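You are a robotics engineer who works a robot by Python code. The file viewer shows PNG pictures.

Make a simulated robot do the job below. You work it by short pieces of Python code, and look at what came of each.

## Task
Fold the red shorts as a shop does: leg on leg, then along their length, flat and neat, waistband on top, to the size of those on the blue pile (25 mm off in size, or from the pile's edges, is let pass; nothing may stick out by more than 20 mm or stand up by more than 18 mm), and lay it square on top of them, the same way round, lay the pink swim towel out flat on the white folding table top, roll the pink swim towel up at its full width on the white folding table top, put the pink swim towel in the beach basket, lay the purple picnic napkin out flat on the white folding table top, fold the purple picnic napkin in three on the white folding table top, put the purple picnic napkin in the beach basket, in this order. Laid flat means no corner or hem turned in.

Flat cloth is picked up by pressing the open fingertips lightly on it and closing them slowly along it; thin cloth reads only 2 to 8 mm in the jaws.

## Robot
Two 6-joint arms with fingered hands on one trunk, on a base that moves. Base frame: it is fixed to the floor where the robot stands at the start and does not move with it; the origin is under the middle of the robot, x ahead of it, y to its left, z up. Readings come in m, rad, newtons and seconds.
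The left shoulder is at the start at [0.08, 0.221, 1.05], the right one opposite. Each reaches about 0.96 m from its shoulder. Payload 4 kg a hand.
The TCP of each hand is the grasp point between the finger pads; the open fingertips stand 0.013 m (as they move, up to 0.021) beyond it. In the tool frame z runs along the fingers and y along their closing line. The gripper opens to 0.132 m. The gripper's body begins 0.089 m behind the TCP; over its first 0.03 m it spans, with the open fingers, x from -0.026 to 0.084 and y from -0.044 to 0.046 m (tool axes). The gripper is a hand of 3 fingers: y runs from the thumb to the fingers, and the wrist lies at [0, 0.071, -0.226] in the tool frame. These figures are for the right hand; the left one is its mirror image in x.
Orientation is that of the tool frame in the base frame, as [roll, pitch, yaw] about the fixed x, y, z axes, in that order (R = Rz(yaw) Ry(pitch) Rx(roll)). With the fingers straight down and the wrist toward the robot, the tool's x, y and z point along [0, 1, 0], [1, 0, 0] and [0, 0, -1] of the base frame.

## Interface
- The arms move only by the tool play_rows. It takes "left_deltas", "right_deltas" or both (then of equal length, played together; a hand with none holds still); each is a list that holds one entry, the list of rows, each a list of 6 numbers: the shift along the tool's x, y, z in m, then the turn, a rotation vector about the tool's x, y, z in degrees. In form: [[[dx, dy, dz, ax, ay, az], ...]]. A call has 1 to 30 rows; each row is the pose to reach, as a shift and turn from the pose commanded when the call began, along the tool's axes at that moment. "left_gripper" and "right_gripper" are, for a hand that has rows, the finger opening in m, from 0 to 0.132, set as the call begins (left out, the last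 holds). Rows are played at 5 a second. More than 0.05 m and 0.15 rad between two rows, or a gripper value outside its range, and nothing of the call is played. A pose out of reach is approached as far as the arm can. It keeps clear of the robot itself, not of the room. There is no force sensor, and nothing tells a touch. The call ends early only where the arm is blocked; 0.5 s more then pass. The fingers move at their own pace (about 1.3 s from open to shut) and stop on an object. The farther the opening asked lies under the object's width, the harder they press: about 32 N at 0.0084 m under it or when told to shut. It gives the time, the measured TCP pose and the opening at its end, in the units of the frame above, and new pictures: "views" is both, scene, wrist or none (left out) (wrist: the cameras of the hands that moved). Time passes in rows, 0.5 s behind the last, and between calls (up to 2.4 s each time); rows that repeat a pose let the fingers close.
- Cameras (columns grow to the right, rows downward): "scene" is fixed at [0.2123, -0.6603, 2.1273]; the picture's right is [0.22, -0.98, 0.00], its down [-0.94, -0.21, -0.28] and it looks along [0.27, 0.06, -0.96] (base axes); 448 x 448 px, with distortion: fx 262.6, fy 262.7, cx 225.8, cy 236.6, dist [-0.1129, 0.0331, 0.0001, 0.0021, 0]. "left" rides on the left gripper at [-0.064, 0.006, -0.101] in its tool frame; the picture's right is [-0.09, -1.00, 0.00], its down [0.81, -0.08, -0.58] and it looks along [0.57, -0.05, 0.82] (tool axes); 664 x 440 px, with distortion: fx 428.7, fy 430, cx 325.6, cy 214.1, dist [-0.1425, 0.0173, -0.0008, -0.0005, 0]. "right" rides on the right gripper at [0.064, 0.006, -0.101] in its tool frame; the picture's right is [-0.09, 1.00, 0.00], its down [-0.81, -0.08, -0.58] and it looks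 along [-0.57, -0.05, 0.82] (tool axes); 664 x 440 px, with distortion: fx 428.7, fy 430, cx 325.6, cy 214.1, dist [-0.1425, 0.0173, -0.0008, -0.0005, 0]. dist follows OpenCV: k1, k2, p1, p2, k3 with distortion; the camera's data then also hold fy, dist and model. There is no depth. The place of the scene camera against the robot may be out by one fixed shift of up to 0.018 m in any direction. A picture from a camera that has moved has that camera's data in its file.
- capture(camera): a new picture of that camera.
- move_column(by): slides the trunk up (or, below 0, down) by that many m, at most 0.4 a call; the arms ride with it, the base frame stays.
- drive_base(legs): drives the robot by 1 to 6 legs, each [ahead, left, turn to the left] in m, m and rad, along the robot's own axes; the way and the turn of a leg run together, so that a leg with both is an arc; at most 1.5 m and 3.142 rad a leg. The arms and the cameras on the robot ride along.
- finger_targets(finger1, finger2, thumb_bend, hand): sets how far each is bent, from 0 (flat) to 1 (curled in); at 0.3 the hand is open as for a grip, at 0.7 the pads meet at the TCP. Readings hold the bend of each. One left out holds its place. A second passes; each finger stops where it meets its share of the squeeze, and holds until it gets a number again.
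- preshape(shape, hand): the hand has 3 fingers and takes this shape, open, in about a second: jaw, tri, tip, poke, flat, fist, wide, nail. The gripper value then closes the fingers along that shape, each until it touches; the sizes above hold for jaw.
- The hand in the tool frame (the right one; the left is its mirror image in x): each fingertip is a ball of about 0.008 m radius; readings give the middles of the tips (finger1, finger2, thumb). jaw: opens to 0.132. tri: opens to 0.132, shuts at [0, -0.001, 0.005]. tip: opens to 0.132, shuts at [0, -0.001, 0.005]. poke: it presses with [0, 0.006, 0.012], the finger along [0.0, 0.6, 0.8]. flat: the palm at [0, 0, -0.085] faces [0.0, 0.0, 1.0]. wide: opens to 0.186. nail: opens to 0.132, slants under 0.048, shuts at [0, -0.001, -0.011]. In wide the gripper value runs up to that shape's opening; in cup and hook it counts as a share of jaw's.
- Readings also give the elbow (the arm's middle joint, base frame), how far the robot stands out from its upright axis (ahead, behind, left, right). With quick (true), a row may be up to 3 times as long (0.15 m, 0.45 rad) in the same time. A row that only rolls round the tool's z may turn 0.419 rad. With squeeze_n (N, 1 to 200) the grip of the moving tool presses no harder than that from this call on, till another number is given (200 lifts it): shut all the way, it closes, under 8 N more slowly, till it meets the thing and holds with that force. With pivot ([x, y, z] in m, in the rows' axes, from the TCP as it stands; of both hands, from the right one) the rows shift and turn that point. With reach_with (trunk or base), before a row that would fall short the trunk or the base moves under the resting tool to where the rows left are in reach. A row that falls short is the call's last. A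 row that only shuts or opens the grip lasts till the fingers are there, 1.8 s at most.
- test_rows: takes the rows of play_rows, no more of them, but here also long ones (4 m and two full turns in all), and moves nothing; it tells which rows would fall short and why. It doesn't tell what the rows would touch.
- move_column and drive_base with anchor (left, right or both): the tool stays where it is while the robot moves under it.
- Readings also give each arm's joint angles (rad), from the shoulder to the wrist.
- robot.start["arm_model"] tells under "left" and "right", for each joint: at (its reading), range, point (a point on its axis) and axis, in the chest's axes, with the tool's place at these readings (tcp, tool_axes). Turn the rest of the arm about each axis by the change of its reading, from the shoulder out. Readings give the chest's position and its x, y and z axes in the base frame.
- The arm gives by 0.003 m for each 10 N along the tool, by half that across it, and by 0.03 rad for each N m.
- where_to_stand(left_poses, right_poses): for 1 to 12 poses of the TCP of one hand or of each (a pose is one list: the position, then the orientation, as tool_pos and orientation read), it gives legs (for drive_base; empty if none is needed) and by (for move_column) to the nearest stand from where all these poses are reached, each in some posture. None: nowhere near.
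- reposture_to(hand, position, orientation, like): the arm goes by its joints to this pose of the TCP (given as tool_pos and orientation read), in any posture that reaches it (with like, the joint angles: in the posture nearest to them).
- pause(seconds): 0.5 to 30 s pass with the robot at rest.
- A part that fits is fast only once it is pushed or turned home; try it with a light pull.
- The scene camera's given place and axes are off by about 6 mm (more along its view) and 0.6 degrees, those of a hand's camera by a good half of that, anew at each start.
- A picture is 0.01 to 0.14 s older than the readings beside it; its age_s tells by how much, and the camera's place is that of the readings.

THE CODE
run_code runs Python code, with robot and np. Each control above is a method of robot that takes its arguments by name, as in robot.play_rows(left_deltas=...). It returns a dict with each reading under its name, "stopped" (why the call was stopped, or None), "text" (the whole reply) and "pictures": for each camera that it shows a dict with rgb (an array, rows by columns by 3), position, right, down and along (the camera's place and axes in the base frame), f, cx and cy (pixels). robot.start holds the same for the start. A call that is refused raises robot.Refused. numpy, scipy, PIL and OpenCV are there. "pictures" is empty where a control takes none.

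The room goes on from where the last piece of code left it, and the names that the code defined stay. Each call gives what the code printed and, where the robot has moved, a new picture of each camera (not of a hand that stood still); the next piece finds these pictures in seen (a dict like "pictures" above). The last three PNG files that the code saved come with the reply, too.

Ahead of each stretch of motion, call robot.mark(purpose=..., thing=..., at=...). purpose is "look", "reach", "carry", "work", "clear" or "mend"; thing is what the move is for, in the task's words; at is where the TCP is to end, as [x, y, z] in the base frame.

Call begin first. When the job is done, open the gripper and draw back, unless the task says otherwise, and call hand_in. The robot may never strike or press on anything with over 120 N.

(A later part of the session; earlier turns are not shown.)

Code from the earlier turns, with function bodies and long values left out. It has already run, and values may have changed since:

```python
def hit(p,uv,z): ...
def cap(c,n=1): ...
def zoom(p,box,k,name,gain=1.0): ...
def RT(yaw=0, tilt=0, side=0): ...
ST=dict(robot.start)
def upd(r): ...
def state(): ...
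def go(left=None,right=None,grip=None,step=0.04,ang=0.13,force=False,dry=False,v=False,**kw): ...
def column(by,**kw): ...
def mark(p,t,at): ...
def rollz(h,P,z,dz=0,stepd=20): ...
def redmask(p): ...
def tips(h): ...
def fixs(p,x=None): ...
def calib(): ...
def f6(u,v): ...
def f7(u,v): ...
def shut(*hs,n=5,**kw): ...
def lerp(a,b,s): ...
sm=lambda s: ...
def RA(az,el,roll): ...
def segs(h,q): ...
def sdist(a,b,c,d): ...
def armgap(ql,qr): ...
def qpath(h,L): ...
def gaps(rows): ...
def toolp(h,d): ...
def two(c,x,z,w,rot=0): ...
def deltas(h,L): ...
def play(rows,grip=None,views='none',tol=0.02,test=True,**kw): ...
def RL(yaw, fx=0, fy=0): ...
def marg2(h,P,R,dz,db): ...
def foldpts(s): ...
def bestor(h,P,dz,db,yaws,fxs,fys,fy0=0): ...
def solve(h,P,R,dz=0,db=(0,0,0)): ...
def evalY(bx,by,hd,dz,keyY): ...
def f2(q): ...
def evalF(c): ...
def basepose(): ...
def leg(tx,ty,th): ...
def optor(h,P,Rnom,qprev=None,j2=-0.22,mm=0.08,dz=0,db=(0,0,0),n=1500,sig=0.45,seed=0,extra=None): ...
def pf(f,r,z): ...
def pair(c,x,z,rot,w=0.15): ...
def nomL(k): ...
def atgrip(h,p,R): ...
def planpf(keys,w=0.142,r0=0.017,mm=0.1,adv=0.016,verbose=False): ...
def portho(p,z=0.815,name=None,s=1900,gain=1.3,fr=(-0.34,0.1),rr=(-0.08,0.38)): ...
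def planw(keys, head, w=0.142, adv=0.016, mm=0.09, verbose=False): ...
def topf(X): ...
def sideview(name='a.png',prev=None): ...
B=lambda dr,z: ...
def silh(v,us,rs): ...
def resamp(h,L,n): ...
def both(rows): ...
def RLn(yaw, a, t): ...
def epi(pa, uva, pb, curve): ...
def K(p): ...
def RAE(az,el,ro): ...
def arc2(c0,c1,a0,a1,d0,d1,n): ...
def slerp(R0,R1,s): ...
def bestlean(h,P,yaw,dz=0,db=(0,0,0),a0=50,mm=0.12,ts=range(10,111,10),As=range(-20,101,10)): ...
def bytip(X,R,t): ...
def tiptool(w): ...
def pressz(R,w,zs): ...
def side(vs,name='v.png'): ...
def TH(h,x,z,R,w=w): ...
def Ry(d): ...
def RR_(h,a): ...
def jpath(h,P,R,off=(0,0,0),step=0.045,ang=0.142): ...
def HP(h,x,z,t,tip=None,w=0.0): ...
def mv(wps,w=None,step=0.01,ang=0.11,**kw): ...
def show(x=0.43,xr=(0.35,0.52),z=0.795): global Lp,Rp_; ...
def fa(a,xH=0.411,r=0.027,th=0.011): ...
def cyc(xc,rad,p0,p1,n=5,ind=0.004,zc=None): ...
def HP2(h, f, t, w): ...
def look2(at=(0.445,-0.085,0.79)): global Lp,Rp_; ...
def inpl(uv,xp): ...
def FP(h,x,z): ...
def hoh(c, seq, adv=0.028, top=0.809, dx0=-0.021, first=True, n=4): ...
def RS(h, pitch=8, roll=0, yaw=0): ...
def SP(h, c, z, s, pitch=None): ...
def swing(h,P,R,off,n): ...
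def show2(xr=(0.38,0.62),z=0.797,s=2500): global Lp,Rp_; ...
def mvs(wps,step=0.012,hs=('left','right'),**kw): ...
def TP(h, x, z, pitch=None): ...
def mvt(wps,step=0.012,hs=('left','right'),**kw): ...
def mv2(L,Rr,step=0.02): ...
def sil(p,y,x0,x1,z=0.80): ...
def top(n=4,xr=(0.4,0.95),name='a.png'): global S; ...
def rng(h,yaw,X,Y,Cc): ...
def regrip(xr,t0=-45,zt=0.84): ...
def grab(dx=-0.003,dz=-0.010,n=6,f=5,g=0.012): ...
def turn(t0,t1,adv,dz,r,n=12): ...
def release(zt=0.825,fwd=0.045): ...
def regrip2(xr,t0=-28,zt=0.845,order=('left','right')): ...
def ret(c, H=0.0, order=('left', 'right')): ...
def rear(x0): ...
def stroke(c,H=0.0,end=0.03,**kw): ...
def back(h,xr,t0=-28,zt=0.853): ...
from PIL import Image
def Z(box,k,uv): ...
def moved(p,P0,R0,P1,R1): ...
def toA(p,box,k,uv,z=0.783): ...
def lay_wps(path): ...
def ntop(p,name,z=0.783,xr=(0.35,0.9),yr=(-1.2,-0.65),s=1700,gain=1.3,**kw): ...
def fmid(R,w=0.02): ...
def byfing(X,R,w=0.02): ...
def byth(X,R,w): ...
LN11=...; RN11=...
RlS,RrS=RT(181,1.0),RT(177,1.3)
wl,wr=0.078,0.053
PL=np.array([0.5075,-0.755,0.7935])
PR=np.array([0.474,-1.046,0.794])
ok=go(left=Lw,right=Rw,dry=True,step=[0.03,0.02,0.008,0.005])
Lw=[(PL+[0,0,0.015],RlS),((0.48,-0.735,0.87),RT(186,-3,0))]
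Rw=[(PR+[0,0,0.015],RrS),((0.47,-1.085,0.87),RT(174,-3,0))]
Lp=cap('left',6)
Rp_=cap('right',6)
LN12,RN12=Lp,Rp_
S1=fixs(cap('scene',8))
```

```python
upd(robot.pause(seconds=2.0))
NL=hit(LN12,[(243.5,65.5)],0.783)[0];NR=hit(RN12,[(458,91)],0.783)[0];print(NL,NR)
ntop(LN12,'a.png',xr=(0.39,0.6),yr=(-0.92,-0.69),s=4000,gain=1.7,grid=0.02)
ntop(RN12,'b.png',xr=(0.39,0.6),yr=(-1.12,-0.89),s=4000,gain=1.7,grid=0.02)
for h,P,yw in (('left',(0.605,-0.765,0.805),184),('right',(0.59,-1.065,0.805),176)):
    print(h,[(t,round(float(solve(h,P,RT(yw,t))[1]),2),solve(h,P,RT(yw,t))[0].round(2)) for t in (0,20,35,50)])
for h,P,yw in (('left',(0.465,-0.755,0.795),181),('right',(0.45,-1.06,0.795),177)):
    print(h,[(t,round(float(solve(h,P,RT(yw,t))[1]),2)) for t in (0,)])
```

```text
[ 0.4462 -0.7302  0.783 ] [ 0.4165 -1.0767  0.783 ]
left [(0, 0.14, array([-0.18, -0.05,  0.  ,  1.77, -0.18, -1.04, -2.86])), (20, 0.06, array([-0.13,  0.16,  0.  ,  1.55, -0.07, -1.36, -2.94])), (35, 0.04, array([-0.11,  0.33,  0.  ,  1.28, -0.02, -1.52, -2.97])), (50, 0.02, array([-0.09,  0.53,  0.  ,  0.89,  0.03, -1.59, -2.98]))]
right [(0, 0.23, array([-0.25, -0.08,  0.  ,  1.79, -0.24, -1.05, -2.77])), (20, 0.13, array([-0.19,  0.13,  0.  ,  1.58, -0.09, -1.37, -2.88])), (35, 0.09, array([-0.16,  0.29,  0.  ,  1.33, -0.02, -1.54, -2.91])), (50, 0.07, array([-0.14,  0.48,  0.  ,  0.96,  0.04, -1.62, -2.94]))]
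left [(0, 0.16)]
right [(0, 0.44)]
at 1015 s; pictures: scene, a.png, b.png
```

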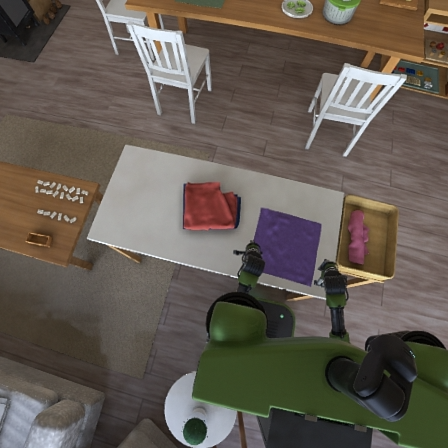

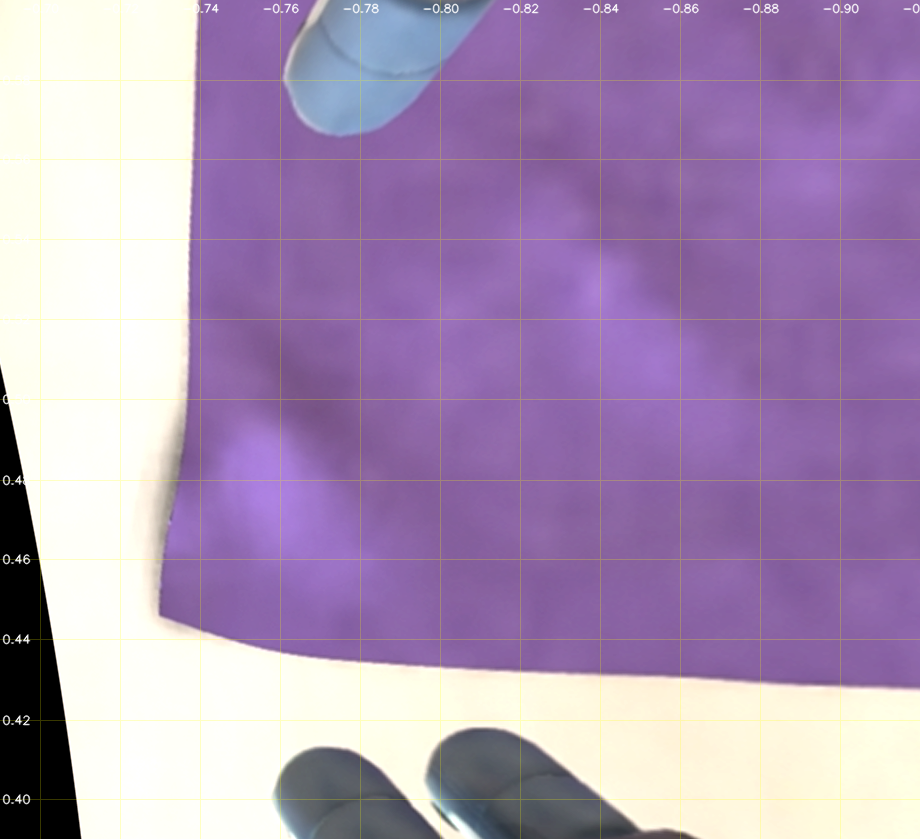

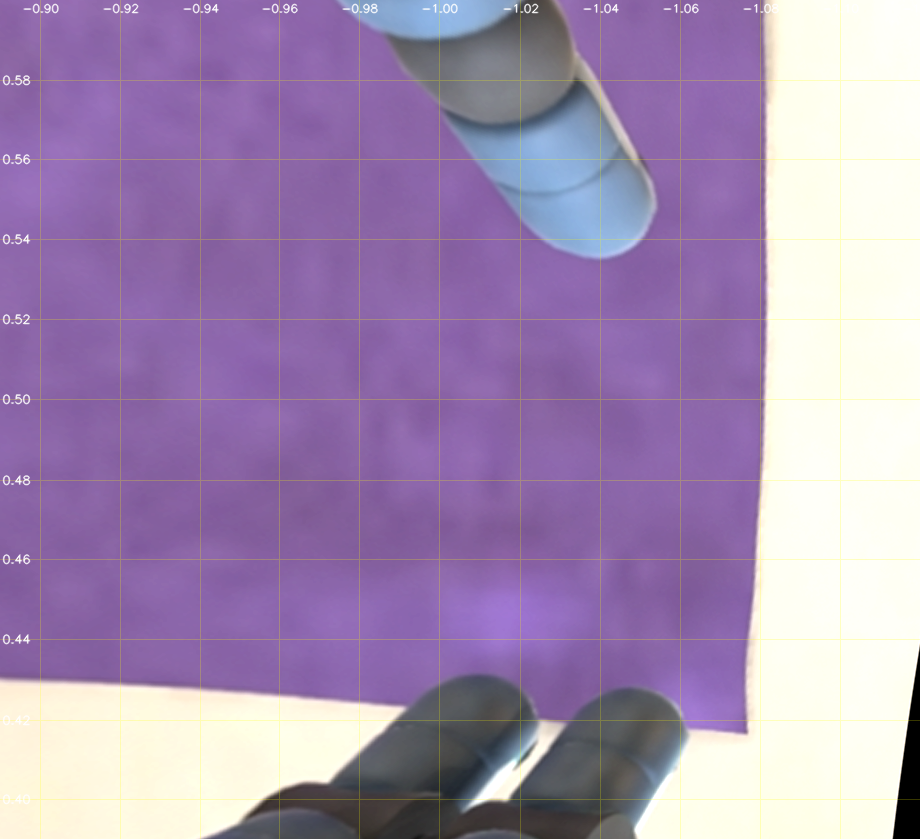

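```python
RlP,RrP=RT(181,1.5),RT(177,1.8)
PL=np.array([0.4735,-0.754,0.7935]);PR=np.array([0.4515,-1.0555,0.795])
mark('reach','purple picnic napkin',(PL+PR)/2)
Lw=[(PL+[0,0,0.02],RlP),(PL+[0,0,0.006],RlP),(PL,RlP)]
Rw=[(PR+[0,0,0.02],RrP),(PR+[0,0,0.006],RrP),(PR,RrP)]
go(left=Lw,right=Rw,grip={'left':0.038,'right':0.038},step=[0.025,0.014,0.006])
state();print(tips('left'),tips('right'))
mark('work','purple picnic napkin',(PL+PR)/2)
shut('left','right',n=6,squeeze_n=7)
state();print(tips('left'),tips('right'))
Lp=cap('left',2);Rp_=cap('right',2)
side([np.array(Image.fromarray(np.clip(p['rgb']*1.7,0,255).astype(np.uint8)).crop((170,50,500,320)).resize((660,540))) for p in (Lp,Rp_)],'v.png')
```

```text
left [ 0.4722 -0.7552  0.7945] err [-0.0013 -0.0012  0.001 ] rot err 0.4 w 0.0371 q [-0.21 -0.4   0.    2.03 -0.18 -0.97 -2.86]
right [ 0.4525 -1.0573  0.7977] err [ 0.001  -0.0018  0.0027] rot err 0.3 w 0.0375 q [-0.43 -0.41  0.    2.04 -0.34 -1.05 -2.58]
base [0.1037, -0.9331, -0.0] chest [0.1004, -0.9273, 1.4008] t 1017.0
[[ 0.4446 -0.7434  0.7893]
 [ 0.4453 -0.7678  0.7901]
 [ 0.4975 -0.7549  0.791 ]] [[ 0.4261 -1.0685  0.7935]
 [ 0.4268 -1.0443  0.794 ]
 [ 0.4802 -1.0586  0.7923]]
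left w 0.0001 [[-0.0119, 0.0022, 0.005], [0.0123, 0.0016, 0.0056], [-0.0003, -0.0047, 0.0043]]
right w 0.0 [[0.0125, 0.0068, 0.0043], [-0.0119, 0.0057, 0.0053], [0.0001, -0.002, 0.0028]]
left [ 0.4725 -0.7555  0.7948] err [-0.001  -0.0015  0.0013] rot err 0.4 w 0.0001 q [-0.21 -0.4   0.    2.03 -0.18 -0.97 -2.86]
right [ 0.4524 -1.0573  0.7977] err [ 0.0009 -0.0018  0.0027] rot err 0.3 w 0.0 q [-0.43 -0.41  0.    2.04 -0.34 -1.05 -2.58]
base [0.1037, -0.9331, -0.0] chest [0.1004, -0.9274, 1.4007] t 1019.7
[[ 0.47   -0.7436  0.7899]
 [ 0.471  -0.7678  0.7892]
 [ 0.4771 -0.7551  0.7904]] [[ 0.4449 -1.0695  0.7937]
 [ 0.4471 -1.0452  0.7925]
 [ 0.4543 -1.0575  0.7948]]
at 1020 s; pictures: scene, right, left, v.png
```

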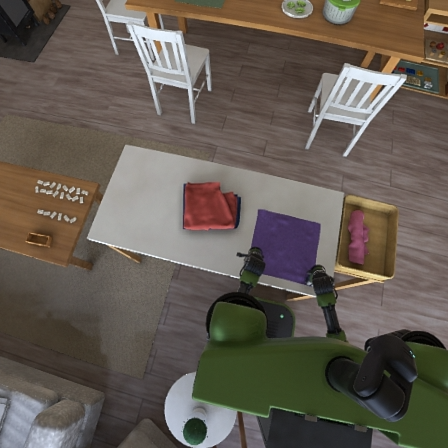

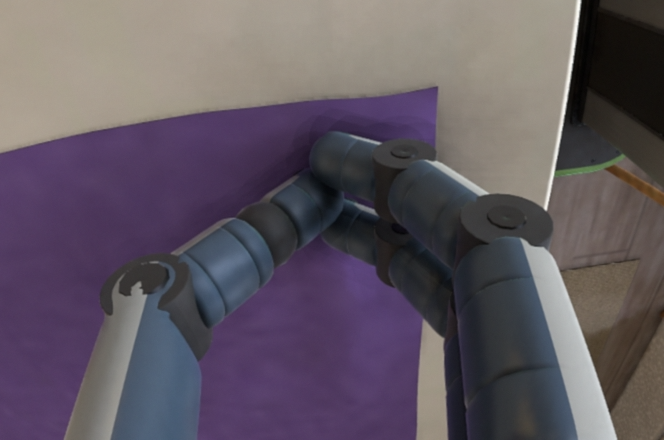

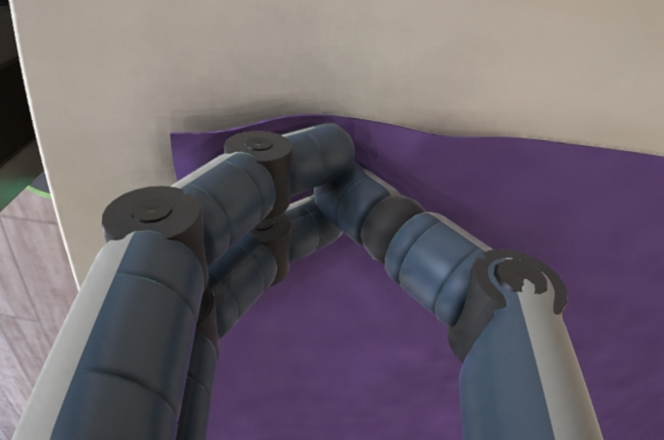

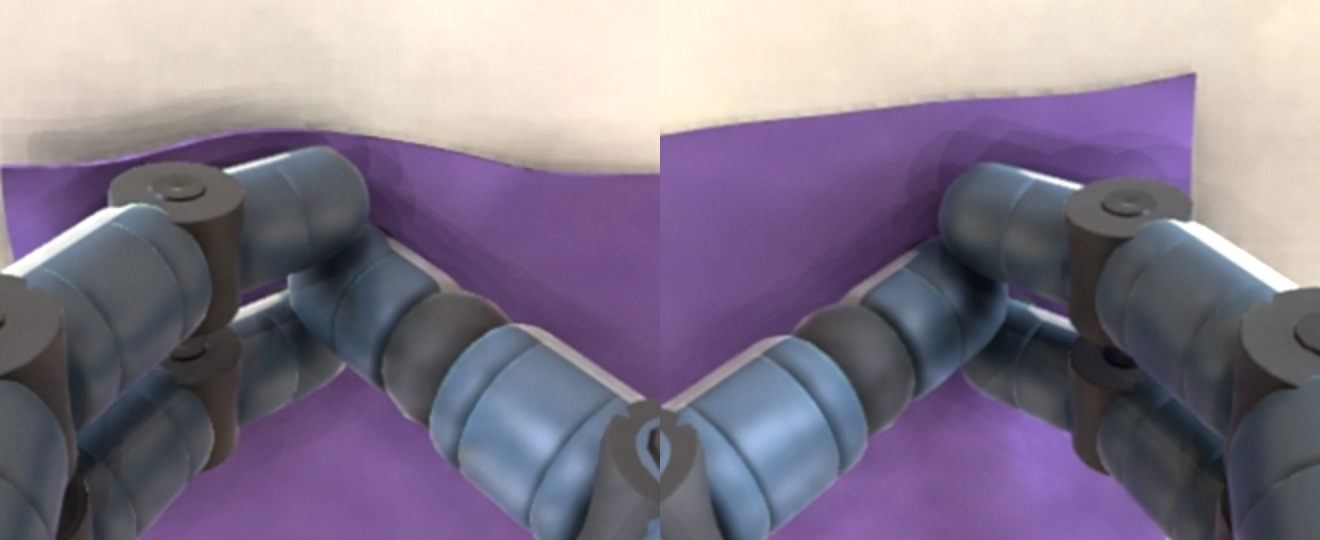

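```python
mark('mend','purple picnic napkin',(PL+PR)/2)
go(left=[(PL+[-0.004,0,0.012],RlP)],right=[(PR+[0,0,0.010],RrP)],step=0.012)
go(left=[(PL+[-0.009,0,0.012],RlP)]*1,right=[(PR+[0,0,0.008],RrP)]*1,grip={'left':0.042,'right':0.042},squeeze_n=14)
state();print(tips('left'),tips('right'))
Lp=cap('left',4);Rp_=cap('right',4)
ntop(Lp,'a.png',xr=(0.39,0.55),yr=(-0.85,-0.69),s=5000,gain=1.7,grid=0.01,pts=[t[:2] for t in tips('left')])
ntop(Rp_,'b.png',xr=(0.39,0.55),yr=(-1.12,-0.96),s=5000,gain=1.7,grid=0.01,pts=[t[:2] for t in tips('right')])
S1=fixs(cap('scene',8))
ntop(S1,'c.png')
```

```text
left [ 0.4652 -0.7533  0.8062] err [0.0007 0.0007 0.0007] rot err 0.3 w 0.0407 q [-0.22 -0.42  0.    2.08 -0.18 -1.   -2.86]
right [ 0.4526 -1.0574  0.8064] err [ 0.0011 -0.0019  0.0034] rot err 0.3 w 0.0387 q [-0.43 -0.41  0.    2.06 -0.33 -1.07 -2.59]
base [0.1037, -0.9331, -0.0] chest [0.1006, -0.9272, 1.4007] t 1022.6
[[ 0.4367 -0.7422  0.802 ]
 [ 0.438  -0.7662  0.8014]
 [ 0.4945 -0.7526  0.802 ]] [[ 0.424  -1.0691  0.802 ]
 [ 0.4248 -1.044   0.8005]
 [ 0.4814 -1.0593  0.8008]]
at 1023 s; pictures: scene, right, left, a.png, b.png, c.png
```

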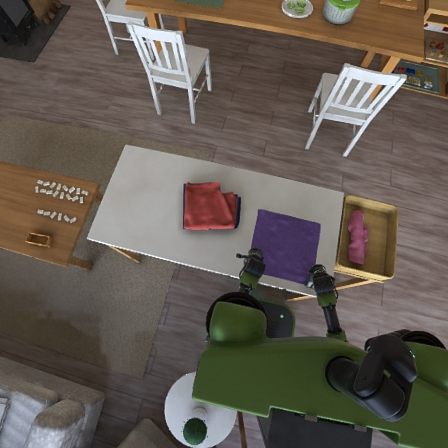

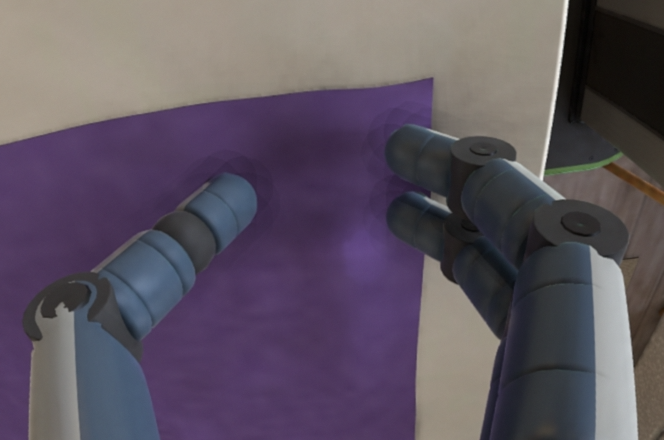

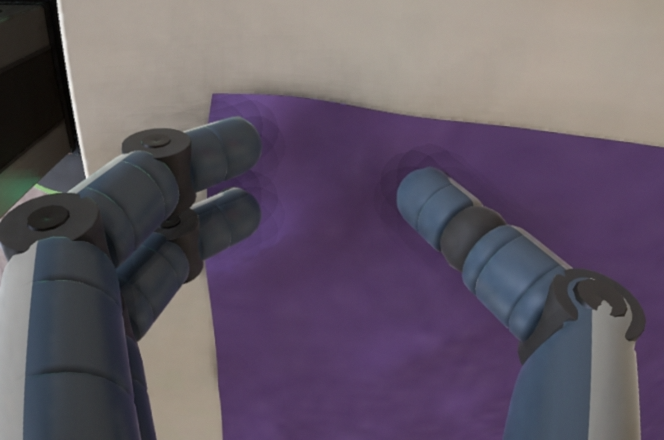

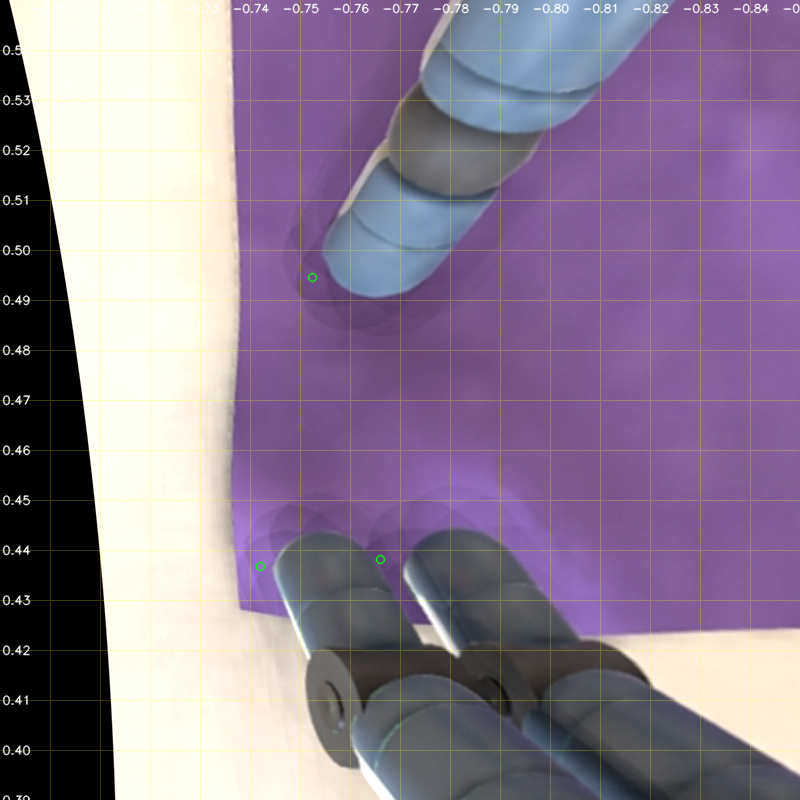

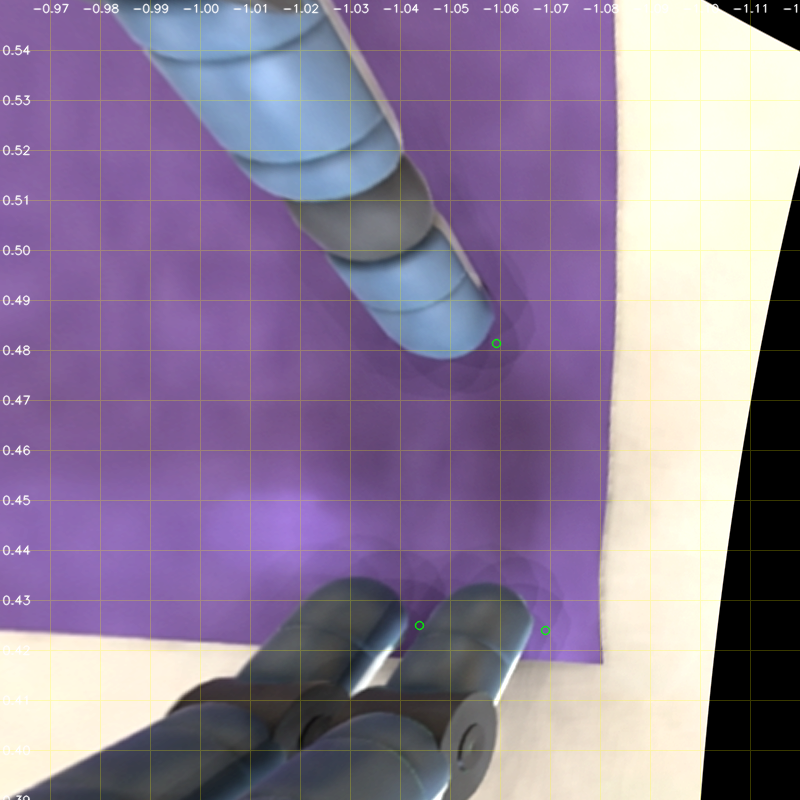

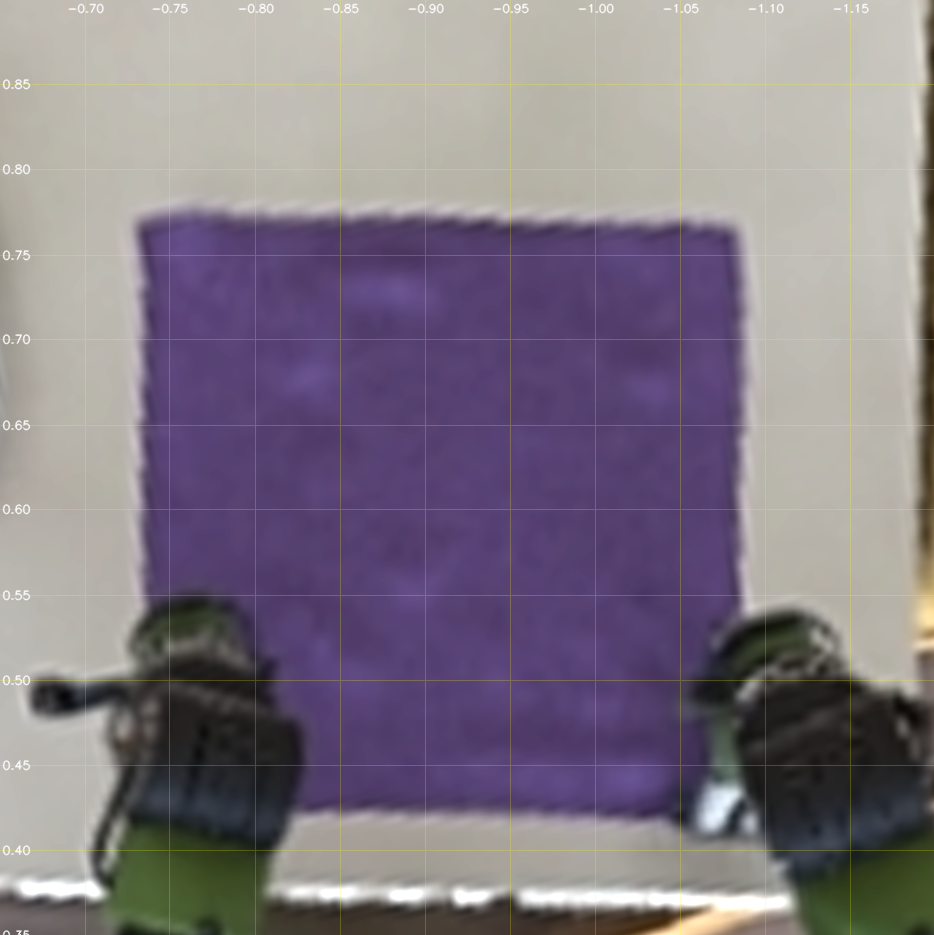

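```python
PL=np.array([0.4605,-0.759,0.7895]);PR=np.array([0.452,-1.056,0.788])
mark('work','purple picnic napkin',(PL+PR)/2)
Lw=[(PL+[0,0,0.007],RlP),(PL,RlP)]
Rw=[(PR+[0,0,0.007],RrP),(PR,RrP)]
go(left=Lw,right=Rw,step=[0.012,0.007])
state();print(tips('left'),tips('right'))
shut('left','right',n=5,squeeze_n=14)
state();print(tips('left'),tips('right'))
Lp=cap('left',2);Rp_=cap('right',2)
def pv(*ps,name='v.png',box=(170,50,500,320),g=1.7): side([np.array(Image.fromarray(np.clip(p['rgb']*g,0,255).astype(np.uint8)).crop(box).resize(((box[2]-box[0])*2,(box[3]-box[1])*2),Image.BICUBIC)) for p in ps],name)
pv(Lp,Rp_)
```

```text
left [ 0.4618 -0.7588  0.7943] err [0.0013 0.0002 0.0048] rot err 0.9 w 0.0428 q [-0.24 -0.43  0.    2.04 -0.21 -0.96 -2.82]
right [ 0.4549 -1.0579  0.7952] err [ 0.0029 -0.0019  0.0072] rot err 0.5 w 0.0416 q [-0.43 -0.41  0.    2.03 -0.34 -1.03 -2.58]
base [0.1037, -0.9331, 0.001] chest [0.099, -0.9272, 1.4006] t 1023.4
[[ 0.432  -0.7478  0.7901]
 [ 0.4347 -0.7717  0.7892]
 [ 0.4913 -0.7574  0.7901]] [[ 0.4249 -1.0688  0.7909]
 [ 0.4259 -1.0444  0.7902]
 [ 0.4837 -1.0599  0.7898]]
left w 0.0256 [[-0.0117, 0.0132, 0.0055], [0.0119, 0.013, 0.005], [-0.0012, -0.0284, 0.004]]
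right w 0.0106 [[0.0124, 0.0083, 0.0057], [-0.0118, 0.0089, 0.005], [-0.0002, -0.0207, 0.0045]]
left [ 0.4611 -0.7595  0.7953] err [ 0.0006 -0.0005  0.0058] rot err 0.9 w 0.0256 q [-0.24 -0.43  0.    2.05 -0.21 -0.96 -2.82]
right [ 0.4563 -1.0573  0.7957] err [ 0.0043 -0.0013  0.0077] rot err 1.0 w 0.0106 q [-0.43 -0.41  0.    2.03 -0.35 -1.03 -2.57]
base [0.1037, -0.9331, 0.001] chest [0.0995, -0.9271, 1.4002] t 1025.1
[[ 0.4476 -0.7481  0.79  ]
 [ 0.4483 -0.7717  0.7904]
 [ 0.4894 -0.7576  0.791 ]] [[ 0.4473 -1.0693  0.7901]
 [ 0.4479 -1.0451  0.7908]
 [ 0.4769 -1.0581  0.7909]]
at 1026 s; pictures: scene, right, left, v.png
```

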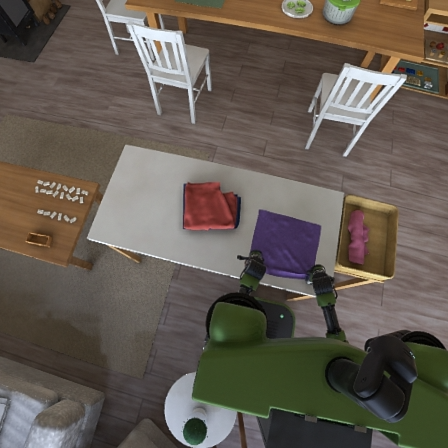

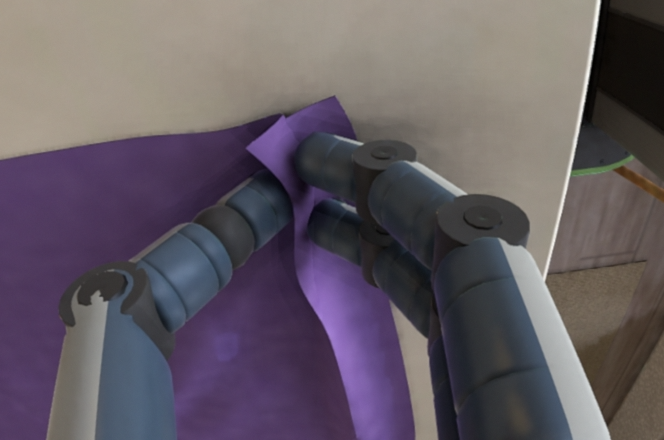

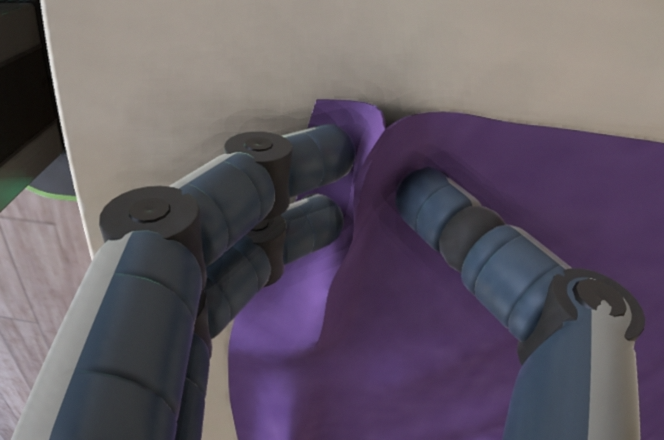

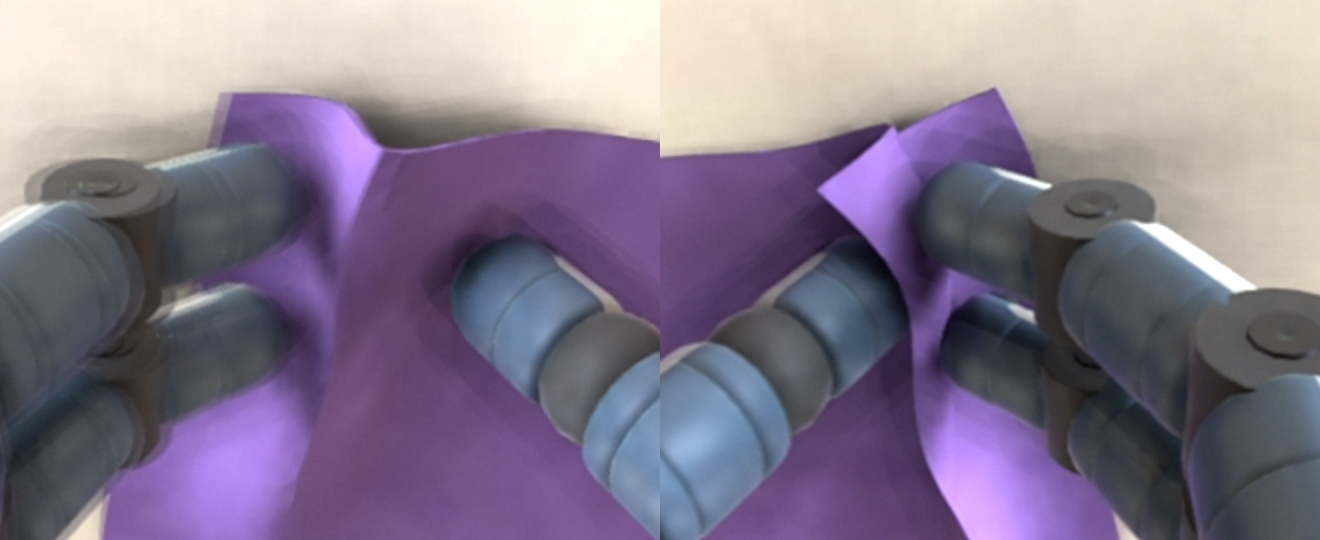

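```python
play({'left':[(PL+[0.002,0,0.002],RlP)]*2+[(PL+[0.003,0,0.0035],RlP)]*3,'right':[(PR+[0.001,0,0.002],RrP)]*2+[(PR+[0.002,0,0.0035],RrP)]*3})
state();print(tips('left'),tips('right'),ST['left_fingertips'],ST['right_fingertips'])
Lp=cap('left',2);Rp_=cap('right',2)
pv(Lp,Rp_)
S1=fixs(cap('scene',8))
ntop(S1,'c.png')
```

```text
left [ 0.4642 -0.7591  0.7942] err [ 0.0007 -0.0001  0.0012] rot err 0.3 w 0.006 q [-0.24 -0.42  0.    2.04 -0.2  -0.97 -2.83]
right [ 0.4571 -1.0584  0.7952] err [ 0.0031 -0.0024  0.0037] rot err 0.4 w 0.0001 q [-0.42 -0.4   0.    2.03 -0.34 -1.04 -2.59]
base [0.1037, -0.9331, -0.0] chest [0.1001, -0.9277, 1.3991] t 1028.7
[[ 0.4684 -0.7465  0.7914]
 [ 0.4674 -0.7708  0.7905]
 [ 0.4826 -0.7586  0.7923]] [[ 0.4575 -1.0701  0.7904]
 [ 0.457  -1.0463  0.7902]
 [ 0.4706 -1.0591  0.7907]] [[-0.0125, -0.0045, 0.0027], [0.0118, -0.003, 0.0036], [-0.0001, -0.0184, 0.0015]] [[0.0117, -0.0011, 0.0048], [-0.0121, 0.0005, 0.005], [0.0001, -0.0136, 0.0041]]
at 1029 s; pictures: scene, left, v.png, c.png
```

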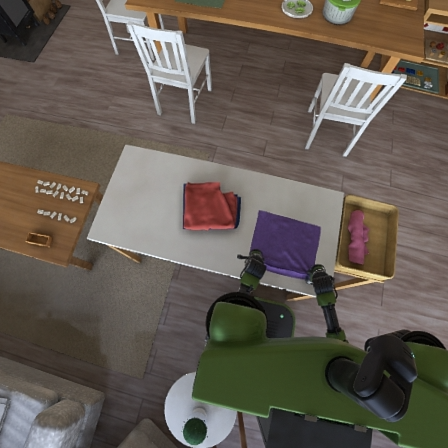

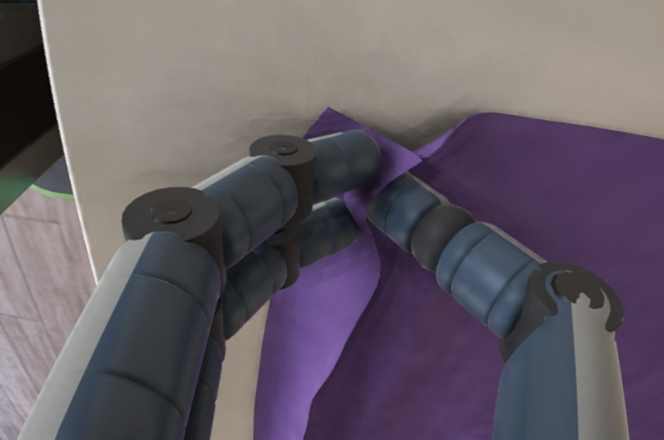

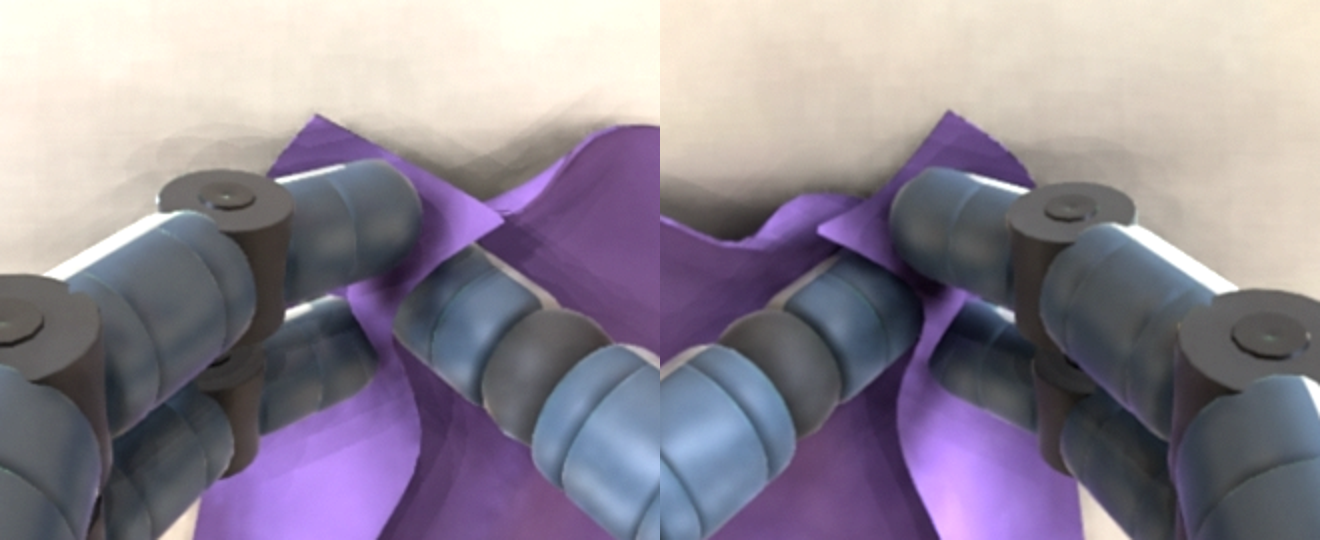

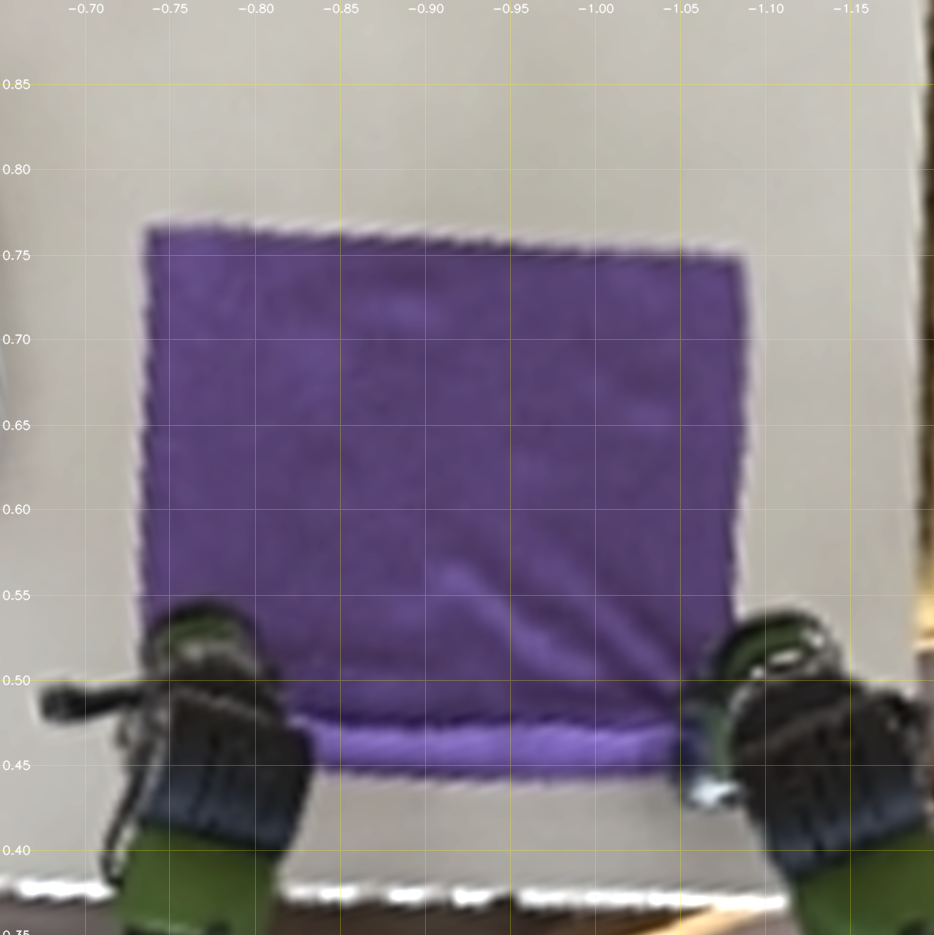

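```python
pin={'left':np.array([0,-0.011,0.003]),'right':np.array([0,-0.0065,0.0045])}
off={'left':np.array([0.0007,0,0.0007]),'right':np.array([0.002,-0.002,0.003])}
def bypin(h,X,R): return np.array(X,float)-R@pin[h]-off[h]
arc=[(0.009,0.012,2),(0.03,0.035,6),(0.055,0.054,12),(0.08,0.056,18),(0.102,0.04,24),(0.11,0.022,28)]
Lw=[];Rw=[]
for i,(dx,h_,t) in enumerate(arc):
    R=RT(181+i*0.9,t);Lw.append((bypin('left',(0.4755+dx,-0.7585,0.791+h_),R),R))
    R=RT(177-i*0.3,t);Rw.append((bypin('right',(0.464+dx*0.92,-1.0595,0.791+h_),R),R))
mark('work','purple picnic napkin',(Lw[-1][0]+Rw[-1][0])/2)
ok=go(left=Lw,right=Rw,step=0.014,dry=True)
if ok:
    go(left=Lw,right=Rw,step=0.014)
    state();print(ST['left_fingertips'],ST['right_fingertips'])
    Lp=cap('left',2);Rp_=cap('right',2)
    pv(Lp,Rp_,box=(140,20,530,440))
    S1=fixs(cap('scene',8))
    ntop(S1,'c.png')
```

```text
chk left n 14 margin 0.05 elbowz 1.02 jump 0.09 qend [-0.11  0.17  0.    1.57 -0.04 -1.53 -2.94]  []
chk right n 14 margin 0.14 elbowz 1.02 jump 0.09 qend [-0.2   0.14  0.    1.6  -0.06 -1.53 -2.86]  []
left [ 0.5771 -0.7584  0.8205] err [0.0006 0.0009 0.0004] rot err 0.2 w 0.0051 q [-0.11  0.16  0.    1.57 -0.05 -1.52 -2.94]
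right [ 0.562  -1.0589  0.8167] err [ 0.0024 -0.0017 -0.0003] rot err 0.4 w 0.0001 q [-0.2   0.13  0.    1.59 -0.06 -1.52 -2.87]
base [0.1037, -0.9331, -0.0] chest [0.1018, -0.9263, 1.3997] t 1032.7
[[-0.0125, -0.0045, 0.0027], [0.0118, -0.0046, 0.0031], [-0.0004, -0.0175, 0.0023]] [[0.0117, -0.0011, 0.0048], [-0.0127, 0.0002, 0.0048], [0.0, -0.0127, 0.004]]
at 1033 s; pictures: scene, right, left, v.png, c.png
```

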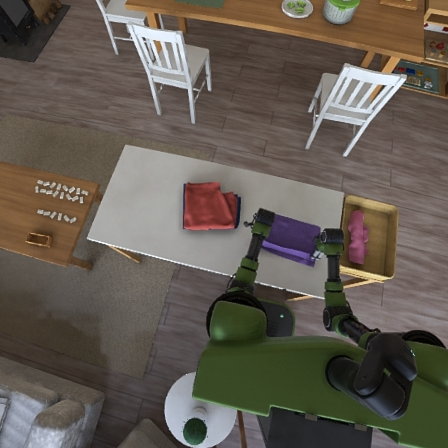

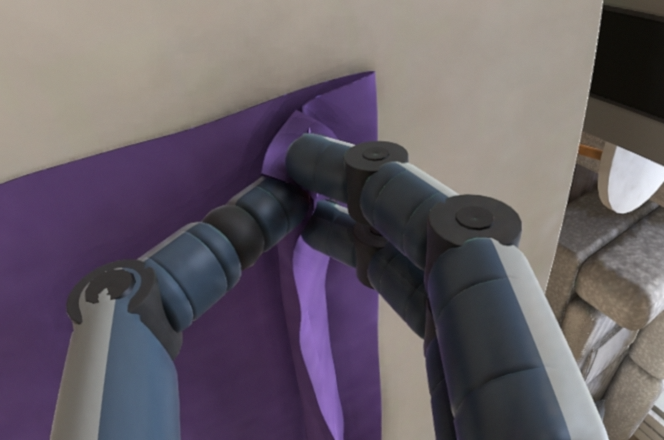

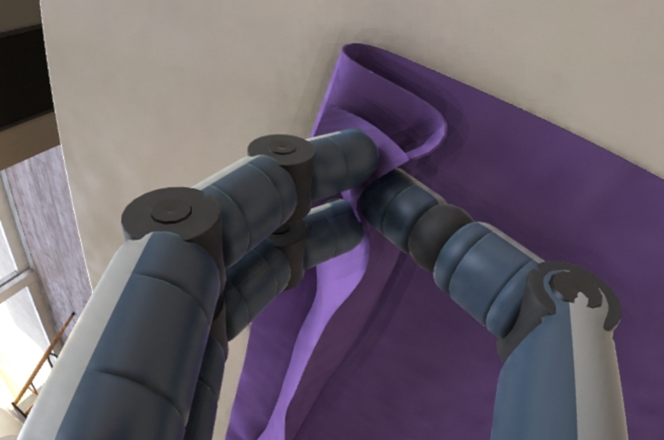

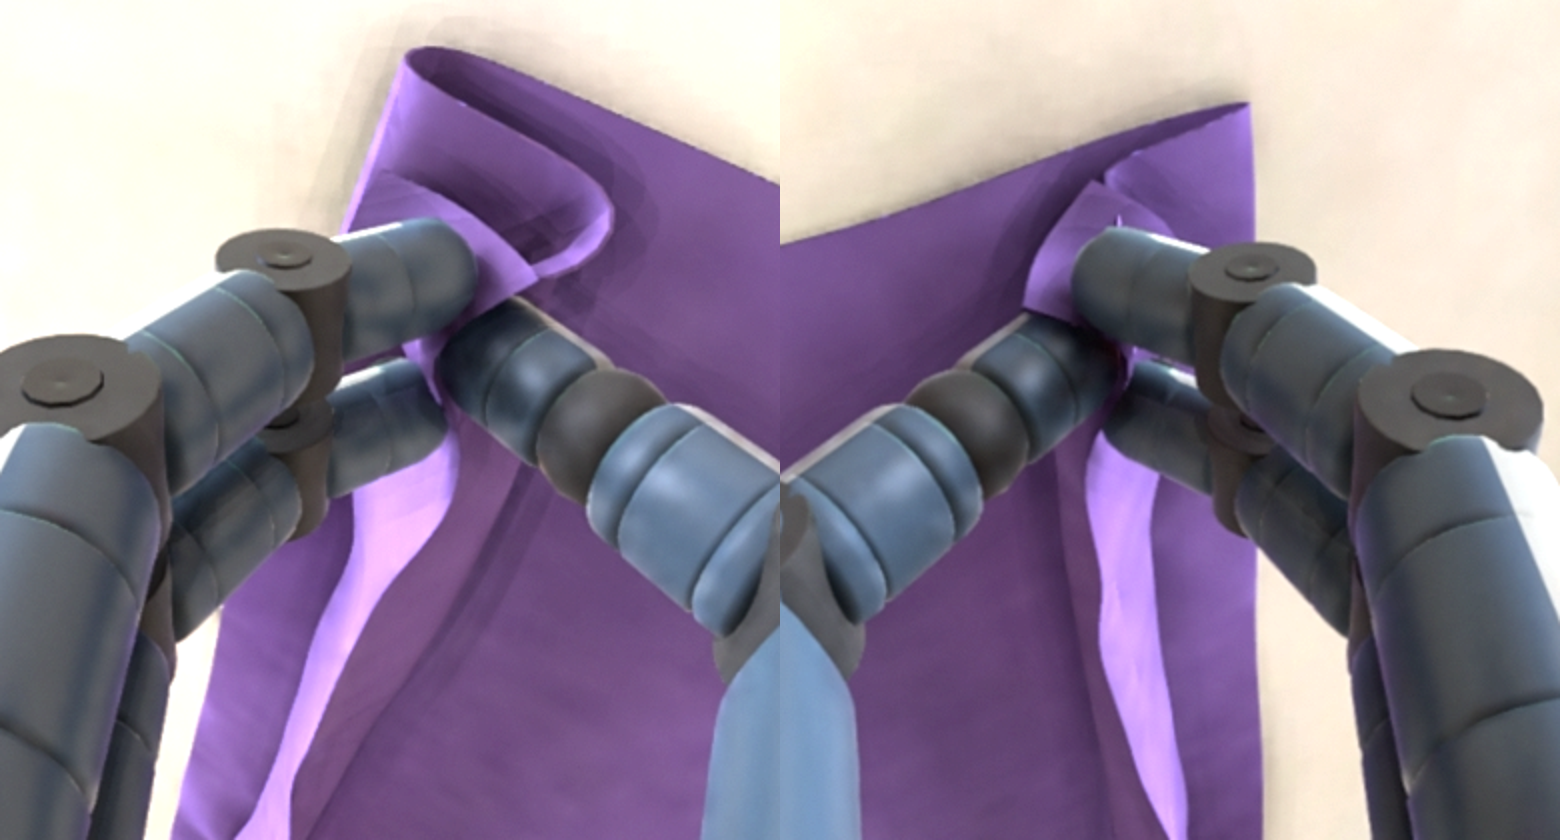

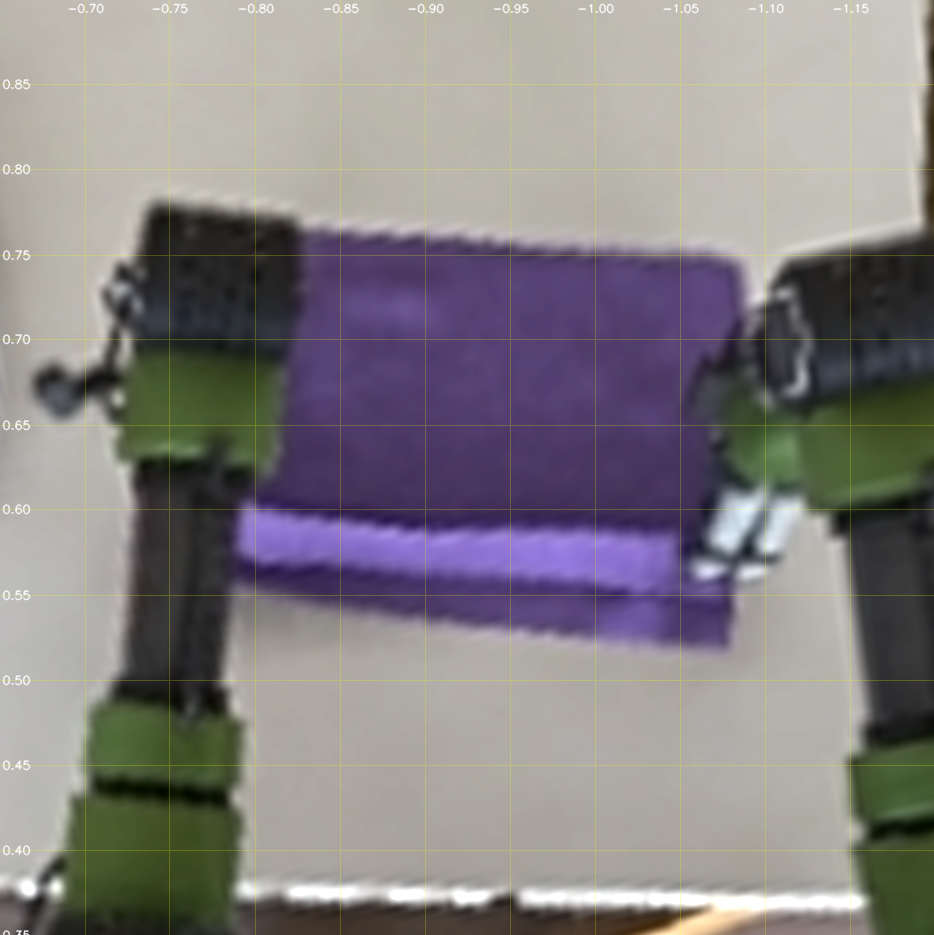

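```python
def P2(x_,z_,t,yl=187,yr=175,dx=0.0):
    RL_,RR_=RT(yl,t),RT(yr,t)
    return (bypin('left',(x_+dx,-0.7585,z_),RL_),RL_),(bypin('right',(x_-dx,-1.0595,z_),RR_),RR_)
for dz in (0,0.06,0.1):
    print(dz)
    for x_,z_,t in [(0.57,0.9,10),(0.53,1.10,-5),(0.53,1.08,-5),(0.665,0.965,-5),(0.55,0.86,-5),(0.475,0.793,1)]:
        a,b_=P2(x_,z_,t)
        print('  ',x_,z_,round(float(solve('left',*a,dz)[1]),2),round(float(solve('right',*b_,dz)[1]),2),solve('left',*a,dz)[0].round(2))
```

```text
0
   0.57 0.9 0.11 0.17 [-0.17 -0.02  0.    2.05 -0.14 -1.53 -2.89]
   0.53 1.1 -0.03 0.01 [-0.26  0.11  0.    2.59 -0.29 -1.94 -2.98]
   0.53 1.08 -0.01 0.03 [-0.26  0.05  0.    2.57 -0.28 -1.86 -2.95]
   0.665 0.965 0.1 0.15 [-0.17  0.13  0.    2.03 -0.21 -1.39 -2.9 ]
   0.55 0.86 0.25 0.32 [-0.24 -0.27  0.    2.12 -0.28 -1.11 -2.76]
   0.475 0.793 0.33 0.44 [-0.28 -0.42  0.    2.06 -0.29 -1.02 -2.67]
0.06
   0.57 0.9 0.14 0.2 [-0.16 -0.06  0.    1.92 -0.15 -1.35 -2.86]
   0.53 1.1 0.04 0.07 [-0.26 -0.06  0.    2.53 -0.27 -1.71 -2.91]
   0.53 1.08 0.07 0.1 [-0.26 -0.11  0.    2.5  -0.27 -1.63 -2.89]
   0.665 0.965 0.14 0.19 [-0.17  0.06  0.    1.92 -0.22 -1.22 -2.86]
   0.55 0.86 0.31 0.39 [-0.24 -0.28  0.    1.95 -0.31 -0.94 -2.7 ]
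   0.475 0.793 0.4 0.52 [-0.28 -0.4   0.    1.87 -0.33 -0.86 -2.6 ]
0.1
   0.57 0.9 0.16 0.22 [-0.16 -0.07  0.    1.81 -0.15 -1.24 -2.84]
   0.53 1.1 0.1 0.14 [-0.26 -0.15  0.    2.46 -0.27 -1.56 -2.87]
   0.53 1.08 0.14 0.17 [-0.26 -0.19  0.    2.43 -0.27 -1.49 -2.85]
   0.665 0.965 0.17 0.22 [-0.17  0.04  0.    1.83 -0.23 -1.11 -2.83]
   0.55 0.86 0.35 0.45 [-0.24 -0.27  0.    1.83 -0.34 -0.83 -2.65]
   0.475 0.793 0.45 0.58 [-0.28 -0.37  0.    1.73 -0.37 -0.75 -2.55]
at 1033 s; pictures: none, as the robot has not moved
```

```python
mark('work','purple picnic napkin',(0.52,-0.91,1.10))
W=[P2(0.575,0.87,18,186,175.5,0.008),P2(0.555,0.94,6,187,175,0.004),P2(0.525,0.995,-4,187,175)]
go(left=[w_[0] for w_ in W],right=[w_[1] for w_ in W],step=0.02)
column(0.10)
upd(robot.pause(seconds=0.8))
state();print(ST['left_fingertips'],ST['right_fingertips'])
Lp=cap('left',2);Rp_=cap('right',2)
S1=fixs(cap('scene',8))
ntop(S1,'c.png')
```

```text
left [ 0.5127 -0.7595  1.0957] err [ 0.0007  0.0005 -0.0003] rot err 0.1 w 0.0051 q [-0.25 -0.18  0.    2.46 -0.26 -1.55 -2.86]
right [ 0.5176 -1.0569  1.0974] err [0.0016 0.0012 0.    ] rot err 0.1 w 0.0001 q [-0.38 -0.14  0.    2.42 -0.32 -1.57 -2.8 ]
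base [0.1037, -0.9331, -0.0] chest [0.1009, -0.9275, 1.4972] t 1038.3
[[-0.0125, -0.0045, 0.0027], [0.0118, -0.0046, 0.0031], [-0.0004, -0.0175, 0.0023]] [[0.0117, -0.0011, 0.0048], [-0.0127, 0.0002, 0.0048], [0.0, -0.0127, 0.004]]
at 1039 s; pictures: scene, right, left, c.png
```

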